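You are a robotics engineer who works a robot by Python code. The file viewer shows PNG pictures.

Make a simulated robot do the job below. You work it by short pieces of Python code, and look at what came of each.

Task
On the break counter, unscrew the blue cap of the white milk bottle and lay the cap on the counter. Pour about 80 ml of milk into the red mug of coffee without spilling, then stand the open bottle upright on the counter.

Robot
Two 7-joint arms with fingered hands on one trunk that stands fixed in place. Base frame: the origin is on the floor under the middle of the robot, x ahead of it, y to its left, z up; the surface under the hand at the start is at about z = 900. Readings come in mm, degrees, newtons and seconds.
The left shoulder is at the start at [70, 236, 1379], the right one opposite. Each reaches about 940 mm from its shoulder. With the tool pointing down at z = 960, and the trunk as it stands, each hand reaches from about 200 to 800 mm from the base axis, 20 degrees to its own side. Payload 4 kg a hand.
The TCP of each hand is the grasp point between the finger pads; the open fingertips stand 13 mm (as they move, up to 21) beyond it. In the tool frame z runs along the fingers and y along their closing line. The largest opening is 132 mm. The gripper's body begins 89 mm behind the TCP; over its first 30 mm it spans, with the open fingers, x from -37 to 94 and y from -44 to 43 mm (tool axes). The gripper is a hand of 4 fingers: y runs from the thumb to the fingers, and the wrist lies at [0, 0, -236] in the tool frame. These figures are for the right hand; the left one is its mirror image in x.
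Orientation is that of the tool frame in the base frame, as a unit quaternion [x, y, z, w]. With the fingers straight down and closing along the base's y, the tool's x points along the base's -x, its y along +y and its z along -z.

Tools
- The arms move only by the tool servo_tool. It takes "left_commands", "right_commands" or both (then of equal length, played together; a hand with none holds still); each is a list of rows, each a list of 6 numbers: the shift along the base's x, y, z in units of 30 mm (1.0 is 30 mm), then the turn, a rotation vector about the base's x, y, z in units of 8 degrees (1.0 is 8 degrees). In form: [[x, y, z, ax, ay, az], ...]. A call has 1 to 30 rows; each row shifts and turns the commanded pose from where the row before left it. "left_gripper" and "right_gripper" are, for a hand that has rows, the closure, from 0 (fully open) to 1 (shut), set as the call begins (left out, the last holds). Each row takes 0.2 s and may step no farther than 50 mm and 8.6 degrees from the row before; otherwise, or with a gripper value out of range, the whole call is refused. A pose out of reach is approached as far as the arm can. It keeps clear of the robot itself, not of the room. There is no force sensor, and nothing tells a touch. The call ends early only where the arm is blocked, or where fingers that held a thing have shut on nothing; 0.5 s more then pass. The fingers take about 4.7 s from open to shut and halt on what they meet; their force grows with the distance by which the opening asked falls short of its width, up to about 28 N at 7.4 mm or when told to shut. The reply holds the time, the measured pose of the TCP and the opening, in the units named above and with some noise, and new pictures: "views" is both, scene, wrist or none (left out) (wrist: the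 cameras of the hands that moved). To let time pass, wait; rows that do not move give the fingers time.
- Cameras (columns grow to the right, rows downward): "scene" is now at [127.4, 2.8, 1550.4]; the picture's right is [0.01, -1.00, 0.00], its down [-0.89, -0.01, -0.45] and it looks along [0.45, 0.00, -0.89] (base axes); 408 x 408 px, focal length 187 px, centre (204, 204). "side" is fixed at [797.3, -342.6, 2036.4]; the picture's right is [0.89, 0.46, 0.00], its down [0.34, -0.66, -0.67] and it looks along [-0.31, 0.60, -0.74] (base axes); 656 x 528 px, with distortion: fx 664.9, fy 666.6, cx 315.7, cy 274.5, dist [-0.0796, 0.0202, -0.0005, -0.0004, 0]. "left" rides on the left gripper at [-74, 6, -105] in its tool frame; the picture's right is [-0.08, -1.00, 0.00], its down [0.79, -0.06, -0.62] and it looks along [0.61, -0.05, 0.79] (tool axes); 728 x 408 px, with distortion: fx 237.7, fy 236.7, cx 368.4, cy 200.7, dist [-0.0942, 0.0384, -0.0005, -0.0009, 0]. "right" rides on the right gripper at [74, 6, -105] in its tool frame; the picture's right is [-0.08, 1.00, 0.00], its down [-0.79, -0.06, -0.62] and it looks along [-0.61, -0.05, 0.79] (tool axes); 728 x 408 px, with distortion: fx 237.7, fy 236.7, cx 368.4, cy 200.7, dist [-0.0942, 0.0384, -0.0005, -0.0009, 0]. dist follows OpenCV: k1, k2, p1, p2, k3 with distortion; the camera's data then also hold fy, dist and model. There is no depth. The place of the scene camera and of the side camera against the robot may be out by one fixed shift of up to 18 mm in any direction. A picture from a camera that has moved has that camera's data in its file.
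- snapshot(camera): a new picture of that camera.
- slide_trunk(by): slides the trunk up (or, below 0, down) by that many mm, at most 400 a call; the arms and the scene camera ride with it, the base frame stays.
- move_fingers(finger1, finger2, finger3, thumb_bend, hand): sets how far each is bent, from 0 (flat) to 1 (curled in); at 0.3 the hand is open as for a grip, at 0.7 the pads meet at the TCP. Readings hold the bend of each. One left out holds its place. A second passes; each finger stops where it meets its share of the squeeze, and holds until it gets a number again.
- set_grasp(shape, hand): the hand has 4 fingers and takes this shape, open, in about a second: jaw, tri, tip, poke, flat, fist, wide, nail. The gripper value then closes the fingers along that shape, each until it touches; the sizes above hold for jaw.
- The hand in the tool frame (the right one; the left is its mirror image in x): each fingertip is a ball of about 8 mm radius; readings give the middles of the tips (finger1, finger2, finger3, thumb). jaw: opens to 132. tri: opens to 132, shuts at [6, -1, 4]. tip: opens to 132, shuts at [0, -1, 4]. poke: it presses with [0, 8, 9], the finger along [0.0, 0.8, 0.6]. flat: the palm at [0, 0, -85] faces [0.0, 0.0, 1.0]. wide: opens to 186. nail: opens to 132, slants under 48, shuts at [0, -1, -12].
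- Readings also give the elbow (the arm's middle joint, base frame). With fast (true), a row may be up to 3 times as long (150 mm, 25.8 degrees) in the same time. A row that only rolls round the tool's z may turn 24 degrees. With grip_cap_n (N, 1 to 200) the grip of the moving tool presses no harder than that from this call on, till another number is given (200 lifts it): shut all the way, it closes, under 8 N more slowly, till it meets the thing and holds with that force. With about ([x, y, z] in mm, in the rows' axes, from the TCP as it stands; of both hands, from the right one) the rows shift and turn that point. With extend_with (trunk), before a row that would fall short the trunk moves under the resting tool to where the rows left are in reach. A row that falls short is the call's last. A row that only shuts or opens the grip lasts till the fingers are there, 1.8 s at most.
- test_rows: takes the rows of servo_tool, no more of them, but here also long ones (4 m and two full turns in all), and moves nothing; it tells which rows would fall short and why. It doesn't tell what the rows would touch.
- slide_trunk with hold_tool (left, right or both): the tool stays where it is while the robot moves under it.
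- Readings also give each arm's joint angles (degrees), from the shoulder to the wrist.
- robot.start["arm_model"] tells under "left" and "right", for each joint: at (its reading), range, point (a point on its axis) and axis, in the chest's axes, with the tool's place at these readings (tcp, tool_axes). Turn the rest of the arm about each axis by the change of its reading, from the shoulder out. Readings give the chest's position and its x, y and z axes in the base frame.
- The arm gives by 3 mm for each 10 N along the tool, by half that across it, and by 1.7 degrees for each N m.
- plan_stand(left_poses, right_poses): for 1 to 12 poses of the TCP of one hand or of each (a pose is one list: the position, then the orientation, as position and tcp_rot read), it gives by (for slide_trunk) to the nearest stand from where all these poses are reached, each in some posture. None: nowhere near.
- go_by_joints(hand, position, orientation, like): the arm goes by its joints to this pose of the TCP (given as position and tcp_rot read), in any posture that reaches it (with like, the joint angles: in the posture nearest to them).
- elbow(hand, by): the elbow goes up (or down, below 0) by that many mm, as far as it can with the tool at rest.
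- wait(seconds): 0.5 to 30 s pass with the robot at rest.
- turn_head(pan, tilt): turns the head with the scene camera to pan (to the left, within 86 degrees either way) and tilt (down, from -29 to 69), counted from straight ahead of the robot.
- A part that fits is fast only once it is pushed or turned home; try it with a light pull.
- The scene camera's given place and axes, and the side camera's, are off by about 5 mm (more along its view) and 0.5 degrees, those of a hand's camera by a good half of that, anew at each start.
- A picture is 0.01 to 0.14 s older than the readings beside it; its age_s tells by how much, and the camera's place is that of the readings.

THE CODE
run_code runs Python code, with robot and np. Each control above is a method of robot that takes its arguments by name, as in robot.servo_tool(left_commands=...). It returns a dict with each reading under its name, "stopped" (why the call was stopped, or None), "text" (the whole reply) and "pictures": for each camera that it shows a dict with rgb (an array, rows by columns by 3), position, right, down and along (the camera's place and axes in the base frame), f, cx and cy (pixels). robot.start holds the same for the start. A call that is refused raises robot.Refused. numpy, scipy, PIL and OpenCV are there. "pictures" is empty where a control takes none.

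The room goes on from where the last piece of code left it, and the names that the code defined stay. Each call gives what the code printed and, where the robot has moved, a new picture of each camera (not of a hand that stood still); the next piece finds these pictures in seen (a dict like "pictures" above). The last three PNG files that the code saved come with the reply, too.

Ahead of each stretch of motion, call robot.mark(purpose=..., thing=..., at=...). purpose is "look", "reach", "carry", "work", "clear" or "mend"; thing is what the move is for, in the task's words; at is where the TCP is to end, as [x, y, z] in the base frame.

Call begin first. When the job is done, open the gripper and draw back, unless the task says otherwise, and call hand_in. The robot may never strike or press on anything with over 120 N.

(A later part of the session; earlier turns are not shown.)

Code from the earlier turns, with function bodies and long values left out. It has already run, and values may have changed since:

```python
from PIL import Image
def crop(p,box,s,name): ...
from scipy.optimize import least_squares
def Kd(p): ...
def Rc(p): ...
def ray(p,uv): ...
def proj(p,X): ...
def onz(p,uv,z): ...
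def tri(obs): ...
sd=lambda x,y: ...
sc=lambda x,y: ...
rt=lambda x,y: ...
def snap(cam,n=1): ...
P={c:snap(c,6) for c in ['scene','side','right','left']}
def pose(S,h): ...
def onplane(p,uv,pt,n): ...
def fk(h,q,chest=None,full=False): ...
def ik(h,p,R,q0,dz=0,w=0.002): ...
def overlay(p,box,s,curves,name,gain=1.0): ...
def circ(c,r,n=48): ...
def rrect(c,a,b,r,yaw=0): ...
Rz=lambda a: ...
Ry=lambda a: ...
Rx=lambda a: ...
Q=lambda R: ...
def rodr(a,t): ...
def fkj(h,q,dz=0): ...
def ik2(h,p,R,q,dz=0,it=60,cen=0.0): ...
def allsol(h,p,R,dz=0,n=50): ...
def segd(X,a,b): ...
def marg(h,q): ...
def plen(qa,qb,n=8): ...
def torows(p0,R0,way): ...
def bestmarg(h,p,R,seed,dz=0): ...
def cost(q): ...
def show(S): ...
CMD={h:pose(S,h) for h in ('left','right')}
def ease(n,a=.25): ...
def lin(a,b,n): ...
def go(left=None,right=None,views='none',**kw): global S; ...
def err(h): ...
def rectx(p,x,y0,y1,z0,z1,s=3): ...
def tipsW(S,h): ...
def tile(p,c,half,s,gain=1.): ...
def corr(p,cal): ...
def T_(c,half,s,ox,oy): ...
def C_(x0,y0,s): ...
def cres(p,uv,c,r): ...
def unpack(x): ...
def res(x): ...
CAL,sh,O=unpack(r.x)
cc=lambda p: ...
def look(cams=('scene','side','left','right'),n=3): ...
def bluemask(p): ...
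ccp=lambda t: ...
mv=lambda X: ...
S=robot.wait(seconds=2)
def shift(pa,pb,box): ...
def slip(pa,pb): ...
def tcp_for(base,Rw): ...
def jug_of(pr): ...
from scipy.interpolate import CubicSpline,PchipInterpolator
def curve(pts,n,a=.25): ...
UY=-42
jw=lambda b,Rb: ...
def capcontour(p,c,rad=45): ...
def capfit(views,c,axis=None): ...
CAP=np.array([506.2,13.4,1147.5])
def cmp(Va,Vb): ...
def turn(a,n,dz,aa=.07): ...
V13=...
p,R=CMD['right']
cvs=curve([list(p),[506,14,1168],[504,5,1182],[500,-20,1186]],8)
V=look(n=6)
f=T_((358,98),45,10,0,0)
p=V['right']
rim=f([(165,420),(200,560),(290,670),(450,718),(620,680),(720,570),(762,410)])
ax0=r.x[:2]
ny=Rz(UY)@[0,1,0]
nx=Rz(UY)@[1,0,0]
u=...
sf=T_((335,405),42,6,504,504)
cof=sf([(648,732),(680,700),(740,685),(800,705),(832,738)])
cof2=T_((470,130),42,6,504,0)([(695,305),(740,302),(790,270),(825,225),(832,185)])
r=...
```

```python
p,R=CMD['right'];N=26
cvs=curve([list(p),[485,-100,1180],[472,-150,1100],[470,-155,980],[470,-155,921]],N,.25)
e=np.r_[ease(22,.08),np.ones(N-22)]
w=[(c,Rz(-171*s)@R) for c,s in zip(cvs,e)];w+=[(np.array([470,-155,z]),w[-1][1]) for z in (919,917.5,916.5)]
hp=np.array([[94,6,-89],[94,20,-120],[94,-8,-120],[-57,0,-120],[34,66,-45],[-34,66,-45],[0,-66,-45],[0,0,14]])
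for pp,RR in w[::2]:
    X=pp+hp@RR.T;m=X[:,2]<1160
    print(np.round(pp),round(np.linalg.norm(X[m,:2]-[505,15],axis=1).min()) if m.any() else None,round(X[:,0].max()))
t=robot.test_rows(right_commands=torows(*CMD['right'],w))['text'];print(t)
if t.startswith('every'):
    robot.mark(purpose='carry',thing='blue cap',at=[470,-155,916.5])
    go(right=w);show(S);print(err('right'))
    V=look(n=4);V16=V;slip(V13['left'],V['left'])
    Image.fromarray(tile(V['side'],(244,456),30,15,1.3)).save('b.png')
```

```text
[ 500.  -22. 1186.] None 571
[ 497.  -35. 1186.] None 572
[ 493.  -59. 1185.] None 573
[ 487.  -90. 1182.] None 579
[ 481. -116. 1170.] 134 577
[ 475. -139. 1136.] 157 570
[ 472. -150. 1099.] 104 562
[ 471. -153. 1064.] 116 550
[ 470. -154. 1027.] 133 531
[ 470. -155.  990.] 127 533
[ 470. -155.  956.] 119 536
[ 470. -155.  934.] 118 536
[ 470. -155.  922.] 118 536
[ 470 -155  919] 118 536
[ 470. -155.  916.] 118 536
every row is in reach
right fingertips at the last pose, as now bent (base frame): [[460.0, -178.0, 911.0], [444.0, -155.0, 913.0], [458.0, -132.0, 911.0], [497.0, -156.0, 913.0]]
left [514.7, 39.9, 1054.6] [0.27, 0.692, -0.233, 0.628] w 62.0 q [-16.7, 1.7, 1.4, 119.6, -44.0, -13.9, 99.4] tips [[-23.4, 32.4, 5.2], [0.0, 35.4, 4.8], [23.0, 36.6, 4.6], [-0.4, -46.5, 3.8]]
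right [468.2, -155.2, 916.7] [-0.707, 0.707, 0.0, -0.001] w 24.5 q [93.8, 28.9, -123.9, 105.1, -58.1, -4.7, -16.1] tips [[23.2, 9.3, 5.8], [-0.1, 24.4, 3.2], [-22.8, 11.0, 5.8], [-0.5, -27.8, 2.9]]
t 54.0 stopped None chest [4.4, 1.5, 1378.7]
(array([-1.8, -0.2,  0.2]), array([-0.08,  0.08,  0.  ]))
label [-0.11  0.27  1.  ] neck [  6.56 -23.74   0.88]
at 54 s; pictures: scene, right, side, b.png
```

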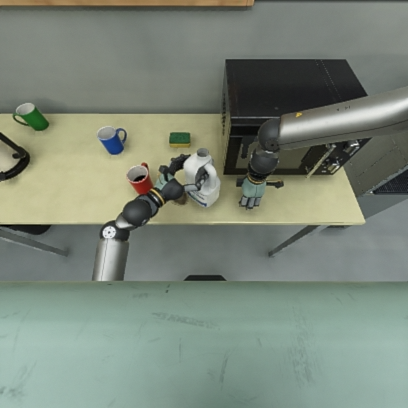

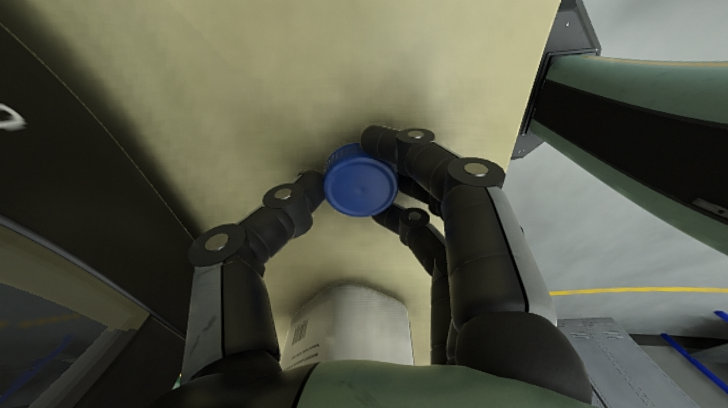

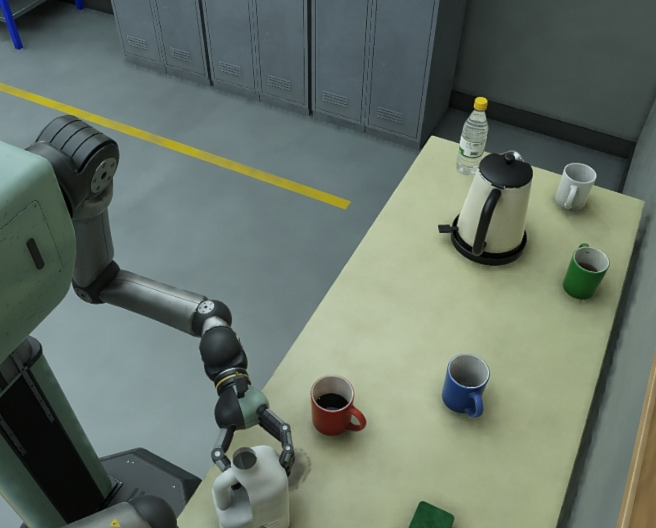

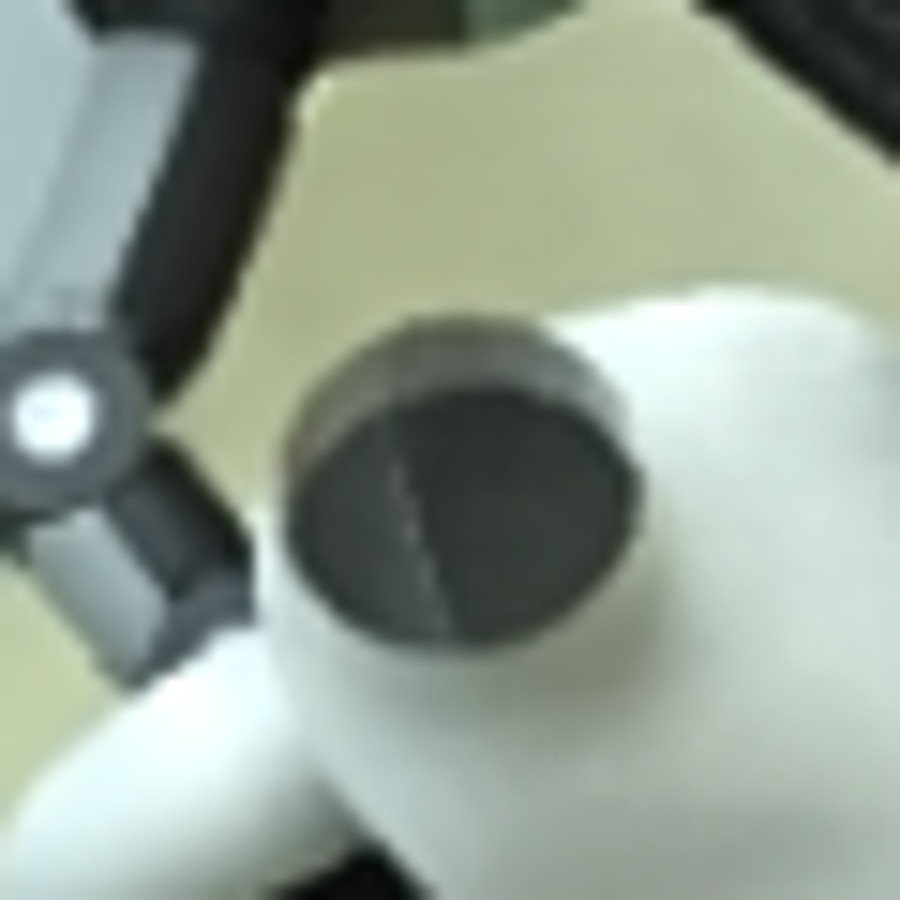

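```python
robot.mark(purpose='clear',thing='blue cap',at=[465,-130,1180])
p,R=CMD['right']
go(right=[(p-[0,0,1.2],R)]*4,right_gripper=0.55);print(S['right_width'],S['right_fingertips'],err('right'))
if S['right_width']>50:
    cvs=curve([list(CMD['right'][0])+[0],[470,-155,960,0],[468,-148,1060,.45],[465,-130,1180,1]],12)
    go(right=[(c[:3],Rx(15*c[3])@R) for c in cvs],right_gripper=0.3);show(S)
```

```text
54.3 [[23.0, 27.8, 5.3], [0.7, 39.2, 6.1], [-23.1, 28.7, 4.6], [0.0, -40.1, 3.3]] (array([-2.2,  0.9,  0.8]), array([-0.08,  0.08,  0.08]))
left [514.8, 39.8, 1054.6] [0.27, 0.692, -0.233, 0.628] w 62.0 q [-16.7, 1.7, 1.4, 119.5, -44.0, -14.0, 99.4] tips [[-23.4, 32.4, 5.2], [0.0, 35.4, 4.8], [23.0, 36.6, 4.6], [-0.4, -46.5, 3.8]]
right [465.5, -130.6, 1179.4] [-0.7, 0.702, 0.094, 0.092] w 92.7 q [118.6, 44.5, -106.7, 118.9, -67.9, 23.2, -11.6] tips [[23.2, 54.4, 4.6], [0.6, 54.6, 5.7], [-22.8, 53.6, 5.3], [-0.3, -56.0, 3.1]]
t 58.1 stopped None chest [4.0, 1.2, 1378.9]
at 58 s; pictures: scene, right, side
```

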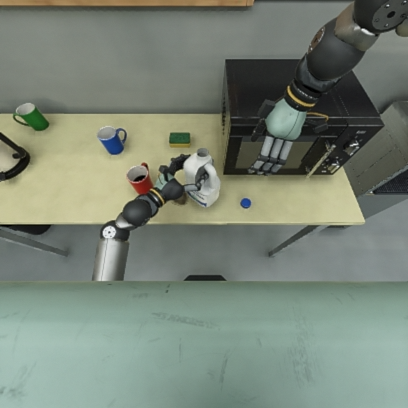

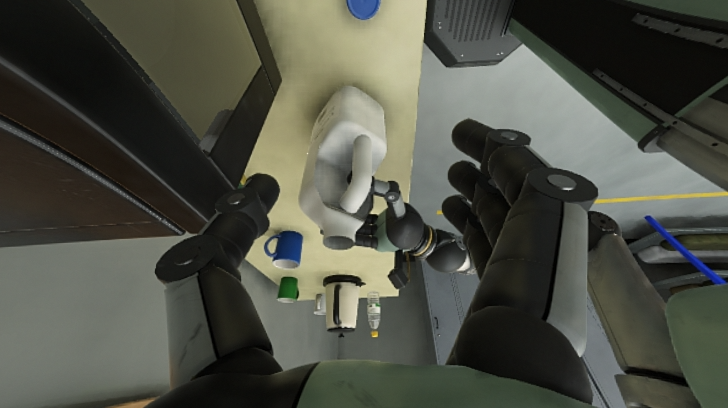

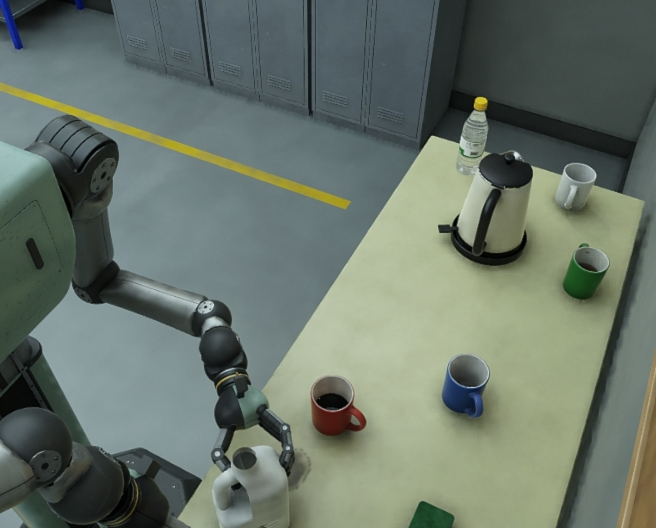

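```python
VB=look(n=10)
b0,Rb0=jug_of(CMD['left'])
robot.mark(purpose='carry',thing='white milk bottle',at=[525,360,1100])
cvs=curve([list(b0)+[0],[505,17,930,0],[505,45,970,.04]],8,.3)
go(left=[tcp_for(c[:3],Rz(UY*(1-c[3]))) for c in cvs]);show(S);print(err('left'))
V=look();V17=V;slip(V13['left'],V['left'])
b,Rb=jug_of(pose(S,'left'))
JW=[rrect([0,1,z],45,56,22) for z in (8,100)]+[circ([0,-1,245.5],17.4)]
_=overlay(V['scene'],(130,80,250,210),7,jw(b,Rb),'a.png');_=overlay(V['right'],(270,110,450,310),4,jw(b,Rb),'b.png',1.3);_=overlay(V['side'],(180,350,360,528),5,jw(b,Rb),'c.png',1.2)
```

```text
left [514.2, 68.1, 1123.9] [0.261, 0.697, -0.224, 0.629] w 62.0 q [-14.2, 5.5, 5.2, 130.4, -47.9, -20.2, 113.1] tips [[-23.4, 32.4, 5.2], [0.0, 35.4, 4.8], [23.0, 36.6, 4.6], [-0.4, -46.5, 3.8]]
right [465.5, -130.3, 1179.1] [-0.7, 0.702, 0.094, 0.092] w 92.7 q [118.6, 44.5, -106.7, 119.1, -67.9, 23.2, -11.4] tips [[23.2, 54.4, 4.6], [0.6, 54.6, 5.7], [-22.8, 53.6, 5.3], [-0.3, -56.0, 3.1]]
t 60.8 stopped None chest [3.5, 0.2, 1379.6]
(array([-1.23, -1.68, -0.09]), array([-0.39,  0.02, -0.55]))
label [-0.15  2.21  0.79] neck [-6.   16.71  0.69]
at 61 s; pictures: scene, left, side, a.png, b.png, c.png
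```

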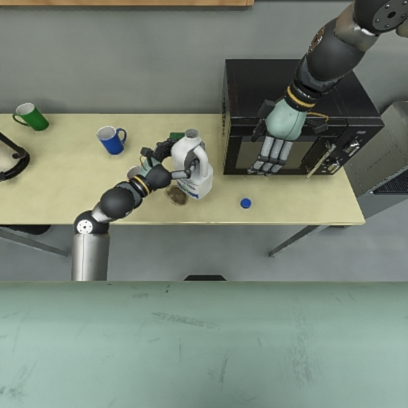

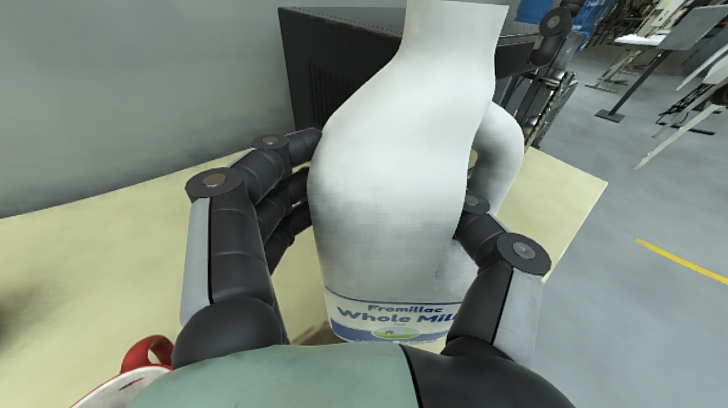

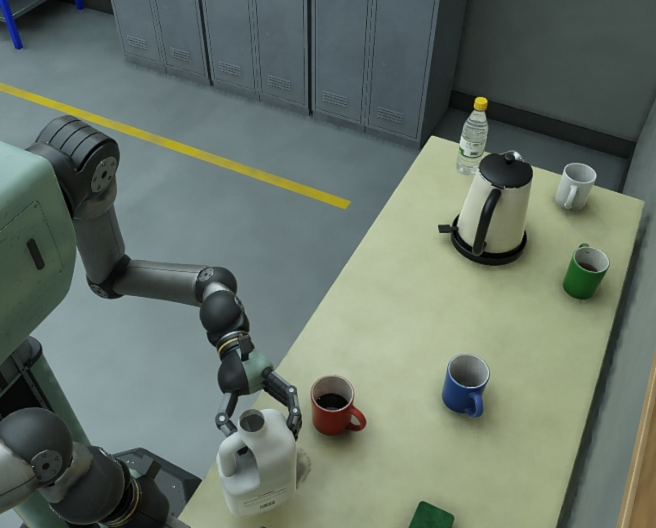

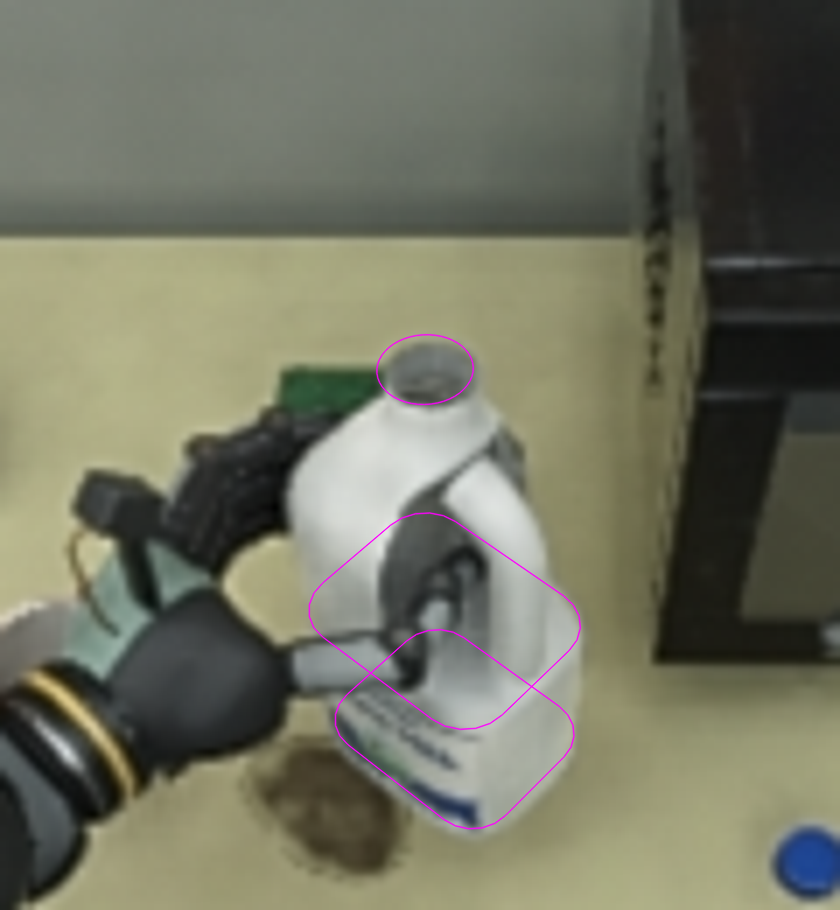

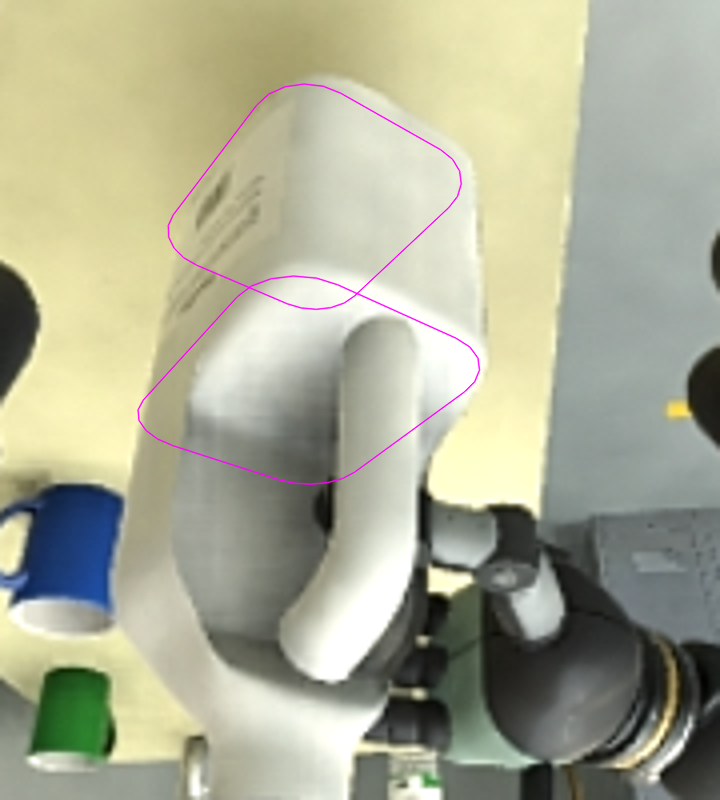

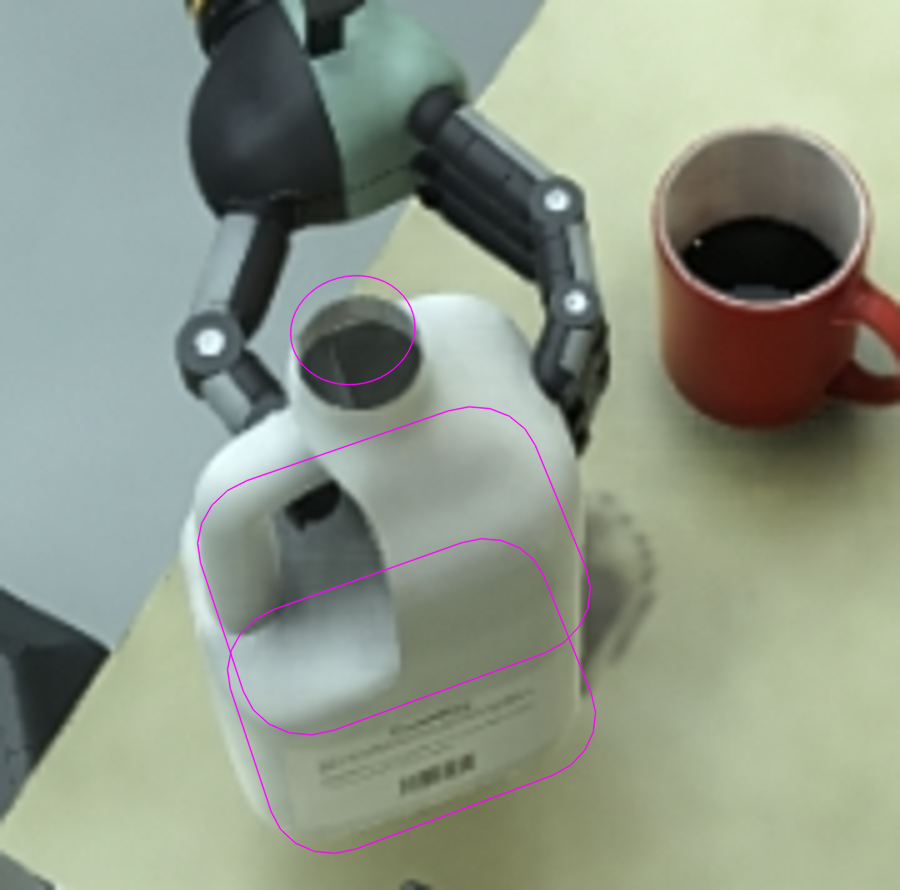

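```python
m,e=tri([(V['side'],C_(180,350,5)([(359,352)])[0]),(V['scene'],C_(130,80,7)([(428,374)])[0])]);print(m,e,'in bottle frame',Rb.T@(m-b))
print('lip by left cam',Rb.T@(onplane(V['left'],(509,5),m,Rb[:,0])-b), Rb.T@(onplane(V['left'],(406.5,5),m,Rb[:,0])-b))
LIP=np.array([2.5,-19,240.])
MUG=O['red'][:3].copy()
prof=np.array([(-19,240),(-19,228),(-23,212),(-34,203),(-48,193),(-56,175),(-57,100),(-57,0),(57,0)],float)
prof=np.vstack([np.linspace(prof[i],prof[i+1],15) for i in range(len(prof)-1)])
def pourpose(th,ly,lz,lx=531,yaw=0):
    Rw=Rz(yaw)@Rx(th);return tcp_for(np.array([lx,ly,lz])-Rw@LIP,Rw)
def clear(th,ly,lz):
    X=(np.c_[0*prof[:,0],prof]-[0,LIP[1],LIP[2]])@Rx(th).T+[0,ly,lz]
    dy=np.maximum(np.abs(X[:,1]-MUG[1])-40,0);dz=np.maximum(X[:,2]-MUG[2]-1,0)
    return round(np.hypot(dy,dz).min()),round(X[:,2].min()-901)
TH=[0,15,30,45,55,65,75,85,95,110,125];LZ=[1268,1245,1195,1128,1090,1060,1040,1026,1020,1018,1018];LY=[225,252,264,268,268,267,266,265,264,262,260]
fz=PchipInterpolator(TH,LZ);fy=PchipInterpolator(TH,LY)
qa=np.array(S['left_joint angles'])
for th in (0,8,15,22,30,38,45,50,55,60,65,70,75,80,85,95,110):
    pp=pourpose(th,fy(th),fz(th));qa,e,pts=ik2('left',*pp,qa);print(th,clear(th,fy(th),fz(th)),np.round(pp[0]),np.round(qa),round(e,1))
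print(b+Rb@LIP)
```

```text
[ 506.22   41.66 1209.5 ] [0.94 0.94] in bottle frame [  3.54  -0.02 239.41]
lip by left cam [  3.54 -18.09 238.6 ] [  3.54  19.7  235.84]
0 (30, 127) [ 520.  270. 1182.] [-15. -22.  26. 143. -36. -37.  95.] 5.2
8 (18, 114) [ 520.  298. 1179.] [-14. -17.  30. 143. -39. -36.  94.] 0.0
15 (6, 102) [ 520.  317. 1173.] [-15. -15.  32. 141. -39. -34.  89.] 0.0
22 (16, 87) [ 520.  333. 1162.] [-15. -13.  33. 139. -38. -31.  82.] 0.0
30 (36, 67) [ 520.  346. 1143.] [-16. -13.  34. 136. -37. -27.  72.] 0.0
38 (41, 46) [ 520.  355. 1119.] [-17. -14.  35. 133. -35. -22.  62.] 0.0
45 (37, 30) [ 520.  360. 1099.] [-18. -14.  34. 129. -33. -18.  52.] 0.0
50 (31, 24) [ 520.  363. 1087.] [-19. -14.  34. 127. -32. -16.  46.] 0.0
55 (24, 20) [ 520.  364. 1077.] [-19. -14.  34. 125. -31. -13.  40.] 0.0
60 (17, 20) [ 520.  364. 1069.] [-20. -14.  33. 124. -30. -11.  34.] 0.0
65 (14, 23) [ 520.  364. 1064.] [-20. -14.  32. 123. -29. -10.  28.] 0.0
70 (11, 30) [ 520.  363. 1062.] [-21. -14.  32. 122. -28.  -8.  22.] 0.0
75 (11, 40) [ 520.  361. 1061.] [-21. -13.  31. 122. -27.  -7.  17.] 0.0
80 (12, 52) [ 520.  358. 1061.] [-21. -13.  30. 122. -26.  -7.  12.] 0.0
85 (12, 66) [ 520.  355. 1063.] [-22. -13.  29. 122. -26.  -6.   6.] 0.0
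95 (14, 88) [ 520.  346. 1072.] [-23. -13.  27. 123. -24.  -5.  -4.] 0.0
110 (20, 104) [ 520.  328. 1089.] [-24. -13.  24. 126. -22.  -5. -20.] 0.0
[ 493.02   28.   1210.19]
at 61 s; pictures: none, as the robot has not moved
```

```python
LIP=np.array([3,-18,239.])
lp=jug_of(CMD['left']);l0=lp[0]+lp[1]@LIP
keys=np.array([list(l0)+[0,UY*.96],[500,85,1252,0,-35],[512,160,1269,0,-26],[522,228,1270,2,-17],[528,260,1260,15,-9],[531,269,1210,30,-3],[531,268,1148,42,0]])
tp=np.array([pourpose(k[3],k[1],k[2],k[0],k[4])[0] for k in keys])
d=np.r_[0,np.cumsum(np.hypot(np.linalg.norm(np.diff(tp,axis=0),axis=1),3.5*np.diff(keys[:,3])))]
ks=PchipInterpolator(d/d[-1],keys)(ease(30,.2))
w=[pourpose(k[3],k[1],k[2],k[0],k[4]) for k in ks]
surf=np.vstack([rrect([0,0,z],46,57,20) for z in range(0,180,15)]+[np.array([[x,y,0] for x in (-30,0,30) for y in (-57,-30,0,30,57)])])
def mugclear(pp):
    b,Rb=jug_of(pp);X=b+surf@Rb.T
    return round(np.hypot(np.maximum(np.linalg.norm(X[:,:2]-MUG[:2],axis=1)-40,0),np.maximum(X[:,2]-998,0)).min())
print([mugclear(x) for x in w])
t=robot.test_rows(left_commands=torows(*CMD['left'],w))['text'];print(t)
t2=robot.test_rows(left_commands=torows(*CMD['left'],w[1::2]+[pourpose(th,fy(th),fz(th)) for th in (50,60,70,80,90,100,115)]))['text'];print(t2)
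if t.startswith('every') and t2.startswith('every') and min(mugclear(x) for x in w)>=20:
    robot.mark(purpose='carry',thing='white milk bottle',at=[float(v) for v in w[-1][0]])
    go(left=w);show(S);print(err('left'))
    V=look();V18=V;slip(V17['left'],V['left'])
    JW=[rrect([0,0,z],45,56,22) for z in (8,100)]+[circ([3,0,239],18)]
    def pourview(V):
        b,Rb=jug_of(pose(S,'left'));cv=jw(b,Rb)
        _=overlay(V['scene'],(40,110,180,220),7,cv,'a.png');_=overlay(V['right'],(270,190,410,330),6,cv,'b.png',1.3);_=overlay(V['side'],(280,260,440,450),5,cv,'c.png',1.2)
    pourview(V)
```

```text
[103, 100, 95, 88, 78, 65, 53, 40, 31, 29, 31, 32, 33, 33, 33, 33, 30, 26, 23, 20, 21, 37, 47, 51, 53, 52, 50, 48, 46, 46]
every row is in reach
left fingertips at the last pose, as now bent (base frame): [[527.0, 365.0, 1152.0], [525.0, 383.0, 1137.0], [521.0, 399.0, 1121.0], [523.0, 324.0, 1082.0]]
every row is in reach
left fingertips at the last pose, as now bent (base frame): [[527.0, 286.0, 1112.0], [525.0, 305.0, 1125.0], [521.0, 325.0, 1135.0], [523.0, 341.0, 1052.0]]
left [519.7, 357.5, 1113.6] [0.241, 0.692, 0.275, 0.622] w 61.5 q [-23.5, -4.7, 27.2, 132.4, -23.9, -19.4, 60.8] tips [[-23.2, 32.0, 4.3], [-0.1, 34.4, 5.3], [23.8, 34.7, 3.6], [-0.4, -46.5, 3.8]]
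right [465.7, -129.7, 1179.7] [-0.7, 0.703, 0.093, 0.091] w 92.7 q [118.6, 44.5, -106.7, 119.1, -67.9, 23.1, -11.5] tips [[23.2, 54.4, 4.6], [0.6, 54.6, 5.7], [-22.8, 53.6, 5.3], [-0.3, -56.0, 3.1]]
t 68.0 stopped None chest [3.8, 0.0, 1378.5]
(array([-0.22,  0.19, -0.43]), array([-0.32, -0.02, -0.22]))
label [ 4.42 -0.53  0.76] neck [-11.39   8.11   0.78]
at 68 s; pictures: scene, left, side, a.png, b.png, c.png
```

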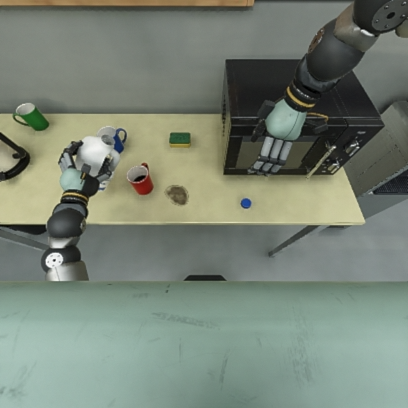

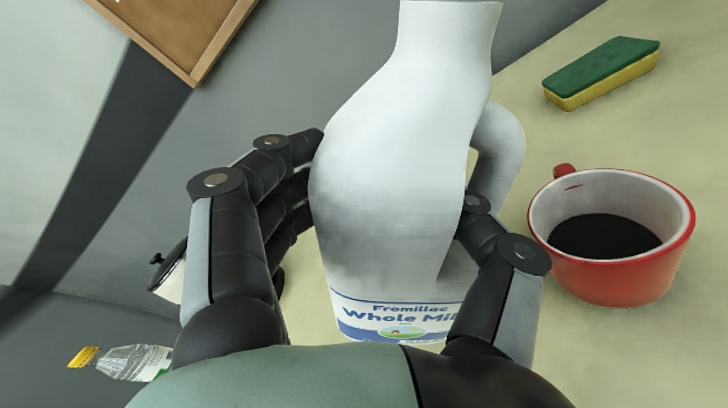

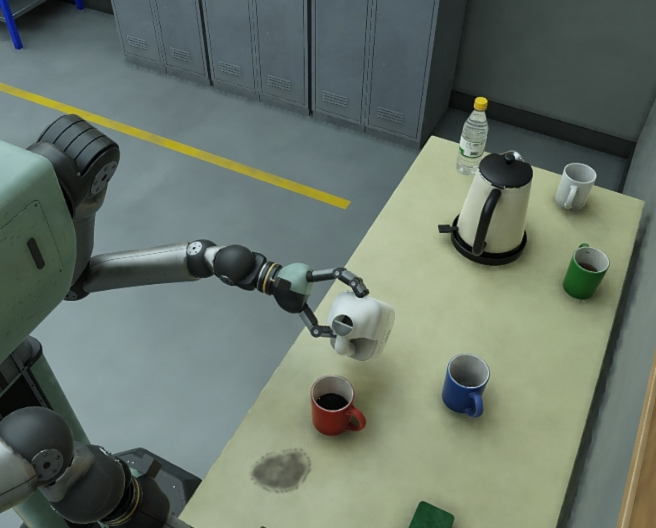

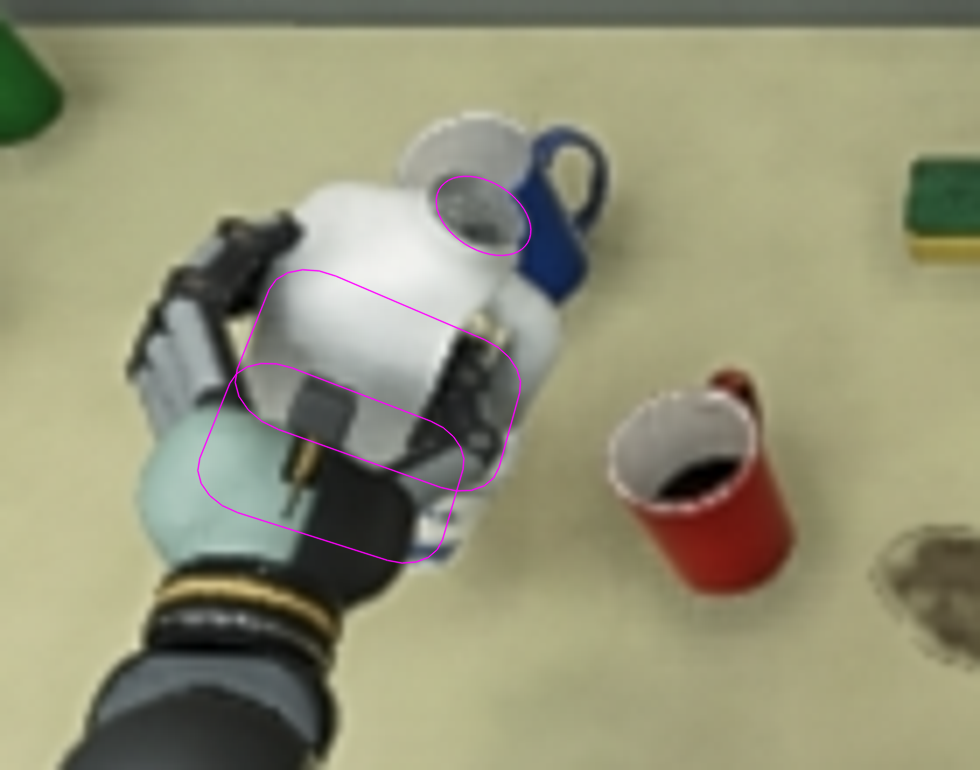

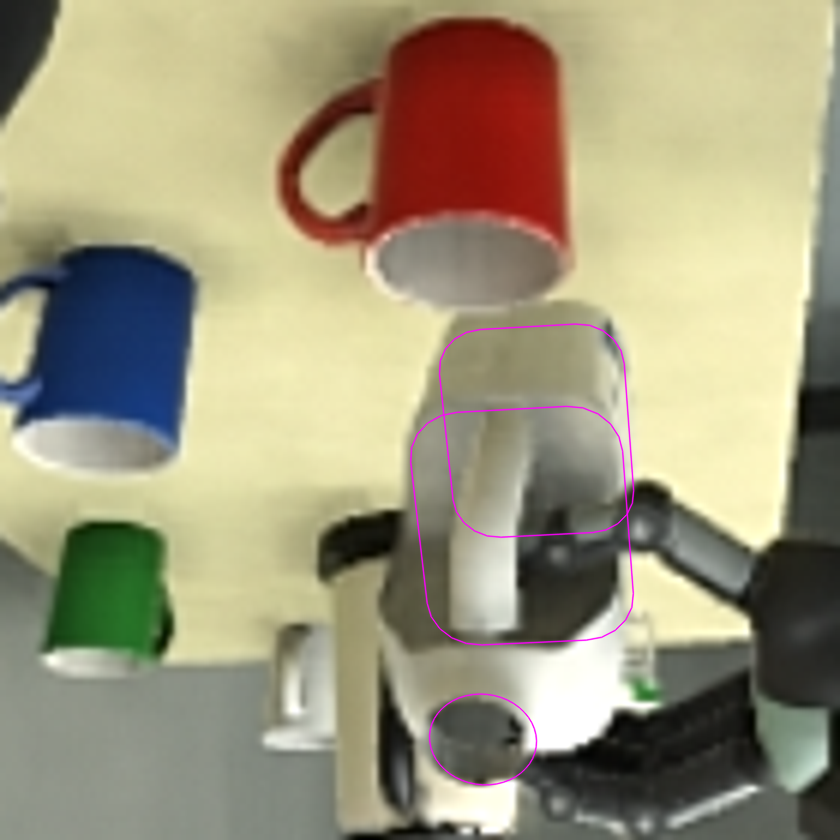

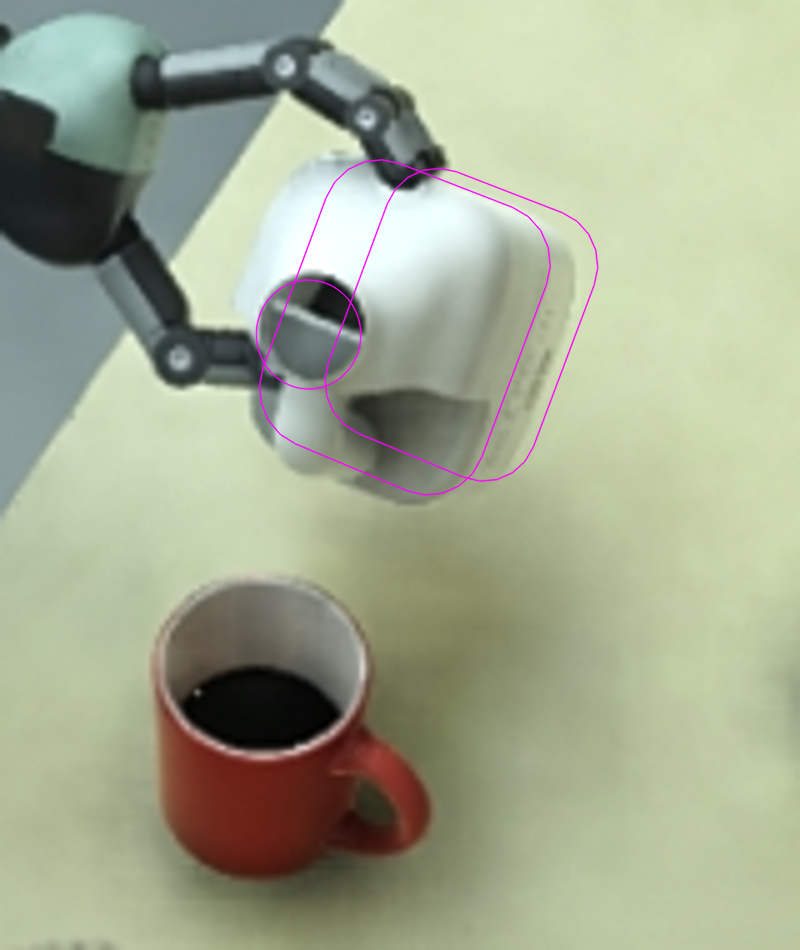

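```python
V=look(n=6);V18=V
_=overlay(V['left'],(515,150,705,315),6,[],'a.png',1.2)
_=overlay(V['left'],(515,150,705,315),6,[circ(MUG,37.4),circ([MUG[0],MUG[1],938],34.5),circ([MUG[0],MUG[1],901],36)],'b.png',1.2)
_=overlay(V['right'],(305,185,375,250),12,[circ(MUG,39.5),circ([MUG[0],MUG[1],906],38)],'c.png',1.2)
```

```text
at 68 s; pictures: a.png, b.png, c.png
```

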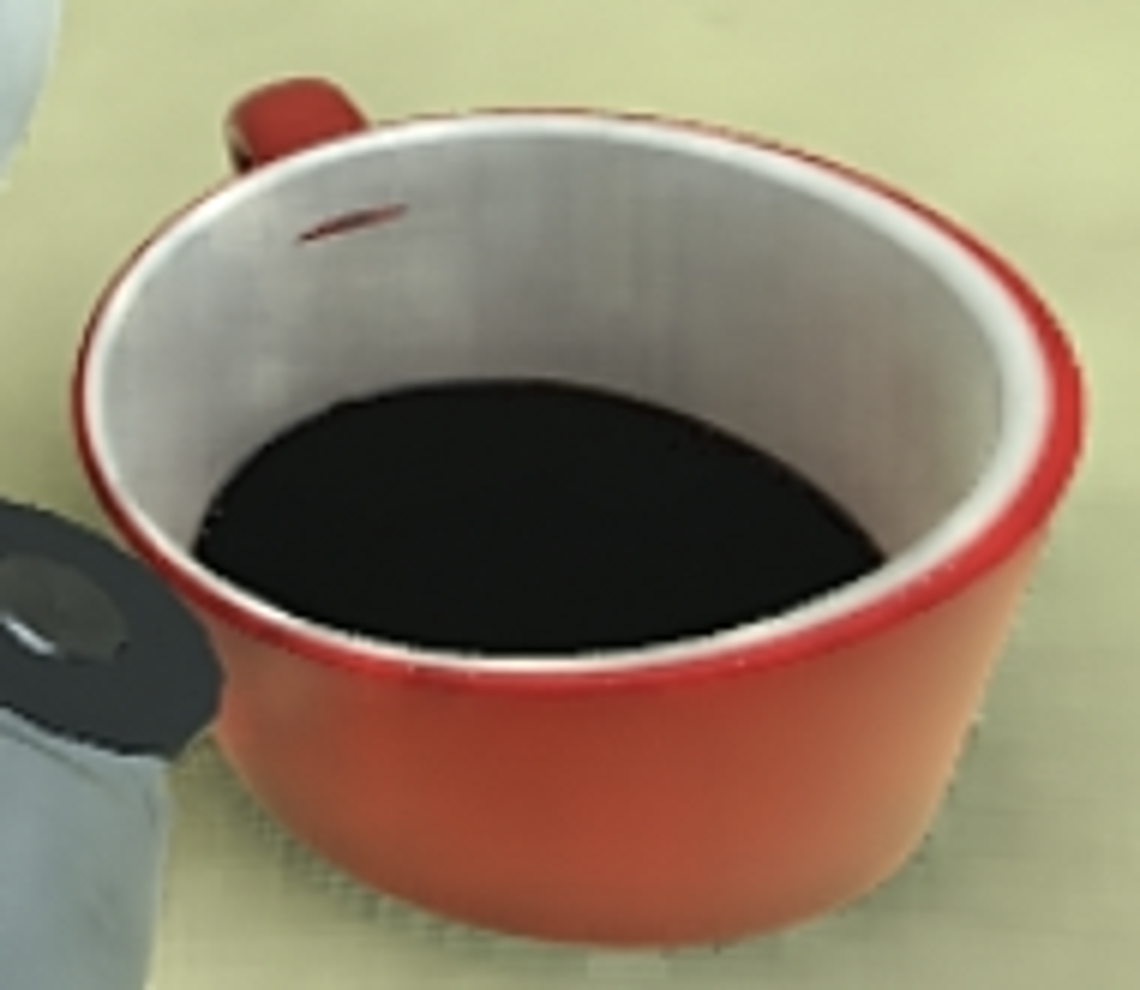

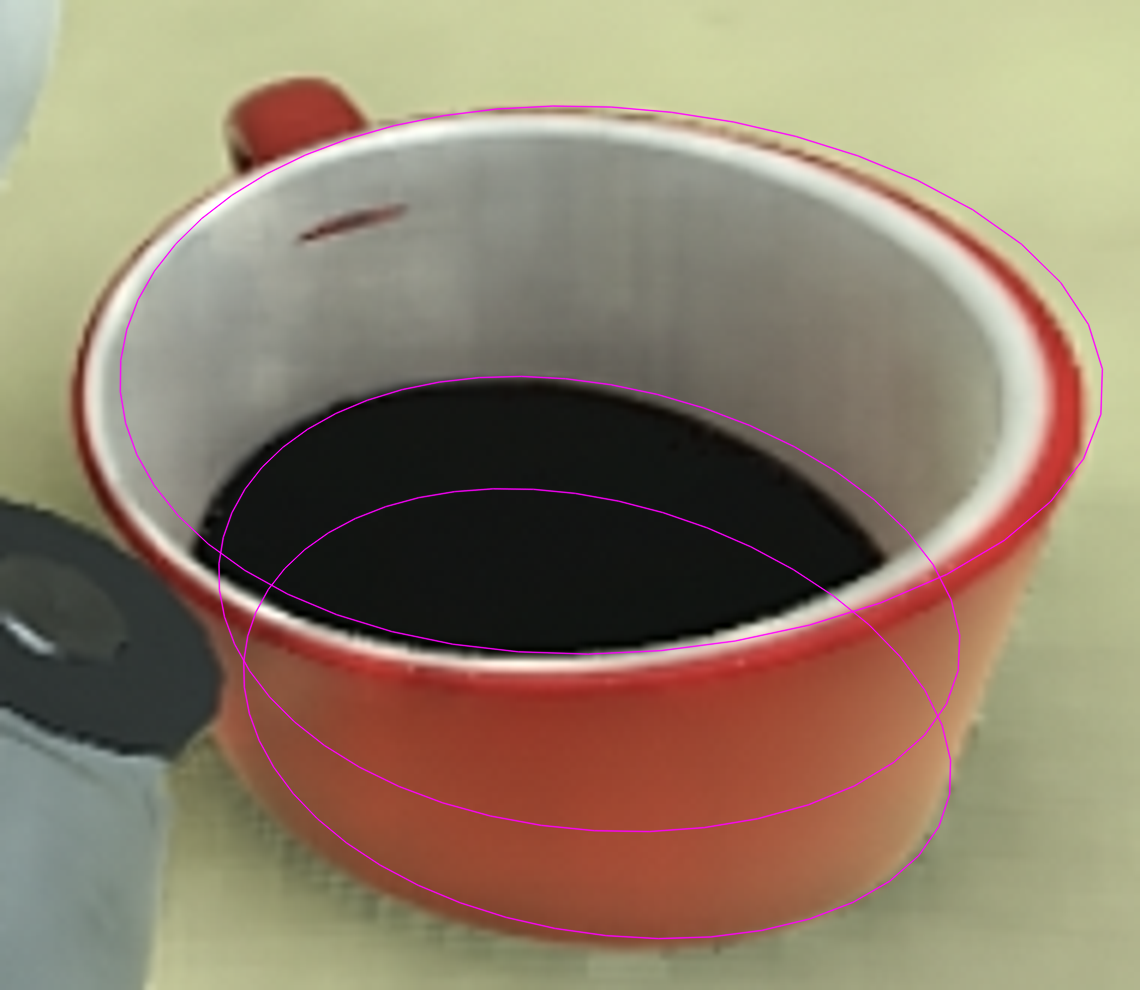

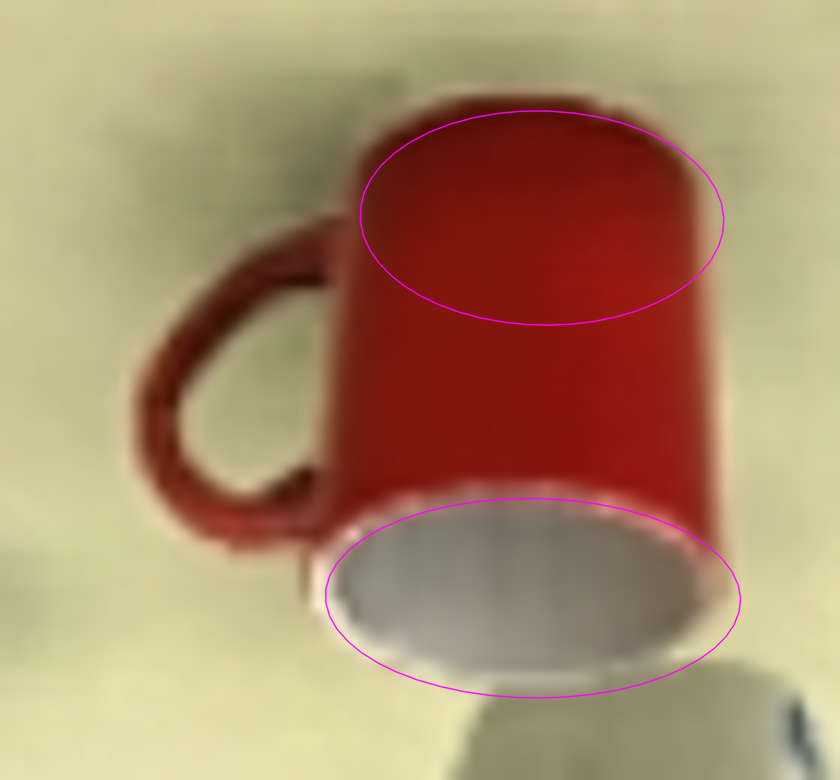

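```python
from scipy.ndimage import map_coordinates,gaussian_filter1d
f=C_(515,150,6);p=V['left']
rb=f([(85,390),(130,278),(255,175),(530,113),(750,143),(900,208),(1010,300),(1049,400),(1000,510),(870,600),(700,657),(530,672),(350,650),(200,585),(110,485)])
r=least_squares(lambda x:cres(p,rb,np.array([x[0],x[1],997]),x[2]),[531,253,37]);print('rim',r.x,np.abs(r.fun).max());mc=r.x
ri=f([(103,390),(145,285),(270,188),(530,133),(750,168),(900,240),(1002,395),(965,495),(830,592),(530,656),(300,621)])
r=least_squares(lambda x:cres(p,ri,np.array([mc[0],mc[1],x[0]]),x[1]),[995,35]);print('inner',r.x,np.abs(r.fun).max())
cf=f([(195,545),(222,488),(280,432),(360,397),(500,380),(620,393),(730,437),(820,498),(880,555)])
r=least_squares(lambda x:cres(p,cf,np.array([mc[0],mc[1],x[0]]),x[1]),[940,35]);print('coffee',r.x,np.abs(r.fun).max())
def samp(p,X):
    uv=proj(p,X.reshape(-1,3));return np.stack([map_coordinates(p['rgb'][...,k].astype(float),[uv[:,1],uv[:,0]],order=1,cval=np.nan) for k in range(3)],-1).reshape(*X.shape[:-1],3)
def unwrap(p,c,rfun,zs,span=50,n=41):
    a0=np.arctan2(c[1]-p['position'][1],c[0]-p['position'][0]);A=a0+np.radians(np.linspace(-span,span,n))
    r=rfun(zs)[:,None];X=np.stack([c[0]+r*np.cos(A),c[1]+r*np.sin(A),zs[:,None]+0*A+(c[2]-997)],-1);return samp(p,X)
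pr_=V['right'];fr=C_(305,185,12)
for (ul,ur,z) in (((352,200),(700,205),907),((331,390),(714,395),950),((316,510),(722,520),980)):
    a,b_=[onplane(pr_,u,MUG,(np.r_[MUG[:2]-pr_['position'][:2],0])) for u in fr([ul,ur])];print(a,b_,np.linalg.norm(a-b_)/2)
```

```text
rim [530.92 256.68  37.97] 0.9094049310571772
inner [996.09  35.9 ] 0.7148119375387516
coffee [940.69  34.26] 0.6067648256041834
[570.59 246.72 901.17] [498.34 257.99 900.3 ] 36.566787747386144
[571.98 246.5  948.8 ] [496.2  258.33 948.21] 38.34899662103349
[573.15 246.32 976.67] [495.14 258.49 977.4 ] 39.4817398316982
at 68 s; pictures: none, as the robot has not moved
```

```python
rin=lambda z:34.0+.027*(np.asarray(z)-940)
def rimfit(p,c0=None,R=37.6,wd=6):
    c=np.array([MUG[0],MUG[1],997.]) if c0 is None else c0.copy();A=np.radians(np.arange(0,360,9))
    for w_ in (wd,2.5):
        rs=np.linspace(R-w_,R+w_,49);X=np.stack([c[0]+rs[:,None]*np.cos(A),c[1]+rs[:,None]*np.sin(A),np.full((49,len(A)),c[2])],-1)
        I=samp(p,X);red=(I[...,0]-I[...,1])/(I[...,0]+I[...,1]+20);g=np.nan_to_num(gaussian_filter1d(red,1.5,axis=0,order=1))/(rs[1]-rs[0])
        k=g.argmax(0);ok=(g.max(0)>.05)&(k>1)&(k<47);Xe=X[k,np.arange(len(A))][ok];o=np.array(p['position']);D=Xe-o
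        def f(x):
            Y=o+D*((x[2]-o[2])/D[:,2])[:,None];return np.r_[np.linalg.norm(Y[:,:2]-x[:2],axis=1)-R,(x[2]-997)*.1]
        c=least_squares(f,c,loss='soft_l1',f_scale=.3).x
    return c,ok.sum()
ZS=np.arange(930,990,.25)
def level(p,c,lo=932,hi=985):
    U=unwrap(p,c,rin,ZS,35,29);pr=np.nanmedian(U,axis=1);g=gaussian_filter1d(pr,2,axis=0,order=1);m=np.linalg.norm(g,axis=1);m[(ZS<lo)|(ZS>hi)]=0
    k=np.nanargmax(m);s=slice(max(k-12,0),k+13);ww=np.maximum(m[s]-.6*m[k],0)
    return float((ZS[s]*ww).sum()/ww.sum()),U
cL,n=rimfit(V['left']);print(cL,n,level(V['left'],cL)[0])
cS=np.array([MUG[0],MUG[1],997.]);print(level(V['side'],cS)[0],level(VB['side'],cS)[0],[level(look(('side',),1)['side'],cS)[0] for i in range(3)])
Z0L=level(V['left'],cL)[0];Z0S=level(V['side'],cS)[0]
vol=lambda z0,z:np.pi*rin((z0+z)/2)**2*(z-z0)/1000
G=np.stack(np.meshgrid(np.arange(-44,45,2.),np.arange(-55,56,2.),np.arange(2,239,2.)),-1).reshape(-1,3)
s=np.clip((G[:,2]-170)/50,0,1);a_=44+(17-44)*s;b_=55+(17-55)*s;ex=4-2*s
ins=(np.abs(G[:,0]/a_)**ex+np.abs(G[:,1]/b_)**ex)<1;notch=(G[:,1]<-8.5)&(G[:,2]>110)&(G[:,2]<205)
for th in range(45,111,5):
    h=(G-[0,-17,239])@Rx(th)[2];print(th,round((ins&(h<0)).sum()*.008),round((ins&~notch&(h<0)).sum()*.008),end=' | ')
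print((ins&(G[:,2]<110)).sum()*.008)
```

```text
[ 528.66  257.94 1000.91] 31 940.9915921410521
941.964902612208 941.9106838393121 [941.8919461740851, 942.0193529413075, 941.8942740491345]
45 1691 1396 | 50 1663 1368 | 55 1623 1329 | 60 1569 1275 | 65 1492 1198 | 70 1377 1083 | 75 1189 895 | 80 972 679 | 85 761 482 | 90 571 337 | 95 346 174 | 100 156 39 | 105 64 1 | 110 23 0 | 952.9920000000001
at 68 s; pictures: none, as the robot has not moved
```

```python
TH=[42,50,58,66,74,82,90,100,125];LZ=[1148,1117,1090,1067,1048,1034,1026,1022,1020];LY=[268,268,268,268,268,268,267,266,263]
fz=PchipInterpolator(TH,LZ);fy=PchipInterpolator(TH,LY)
th=42.
def tilt(t1,n,a=.25):
    global th
    ts=th+(t1-th)*ease(n,a);go(left=[pourpose(t,fy(t),fz(t)) for t in ts]);th=t1
RB=38.3
cL,n=rimfit(V['left'],R=RB);Z0L=level(V['left'],cL)[0];print(cL,Z0L)
def surface(p,c,z):
    g=np.stack(np.meshgrid(np.arange(-31,32,1.),np.arange(-31,32,1.)),-1).reshape(-1,2);g=g[np.linalg.norm(g,axis=1)<30]
    X=np.c_[g+c[:2],np.full(len(g),z+c[2]-997)];o=np.array(p['position']);Y=X+(o-X)*((c[2]-X[:,2])/(o[2]-X[:,2]))[:,None]
    X=X[np.linalg.norm(Y[:,:2]-c[:2],axis=1)<32]
    if len(X)==0:return np.zeros(3),0.
    I=samp(p,X);m=np.nanmedian(I,0);return m,float(np.mean(I.mean(1)>m.mean()+60))
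LOG=[]
def gauge(cams=('left','side')):
    global V,cL
    V=look(cams,1);cL,n=rimfit(V['left'],np.r_[cL[:2],997],R=RB);zl=level(V['left'],cL)[0];zs=level(V['side'],cS)[0]
    ml,bl=surface(V['left'],cL,zl);ms,bs=surface(V['side'],cS,zs)
    o=dict(t=S['time_s'],th=th,vl=vol(Z0L,zl),vs=vol(Z0S,zs),bl=bl,bs=bs,ms=ms,V=V);LOG.append(o)
    print(f"t {o['t']} th {th:.1f} left {o['vl']:.1f} side {o['vs']:.1f} ml bright {bl:.3f} {bs:.3f}",ml,ms,cL,n,[t[1] for t in S['left_fingertips']]);return o
gauge()
robot.mark(purpose='work',thing='milk into the red mug',at=[float(v) for v in pourpose(85,fy(85),fz(85))[0]])
tilt(58,10);o=gauge(('left','side','scene','right'));print(err('left'));pourview(V)
```

```text
[530.69 257.04 997.51] 940.9243169133351
t 68.0 th 42.0 left -0.0 side -0.7 ml bright 0.000 0.000 [15.38 17.12 15.53] [7.12 8.88 7.  ] [530.67 257.05 997.54] 31 [32.0, 34.4, 34.7, -46.5]
t 70.4 th 58.0 left 0.5 side -0.3 ml bright 0.000 0.000 [16.04 17.71 16.02] [7.33 8.6  7.01] [531.01 255.37 997.58] 19 [29.8, 34.4, 33.0, -46.5]
(array([-0.82,  0.28,  0.03]), array([-0.45,  0.08, -0.23]))
at 70 s; pictures: scene, left, side, a.png, b.png, c.png
```

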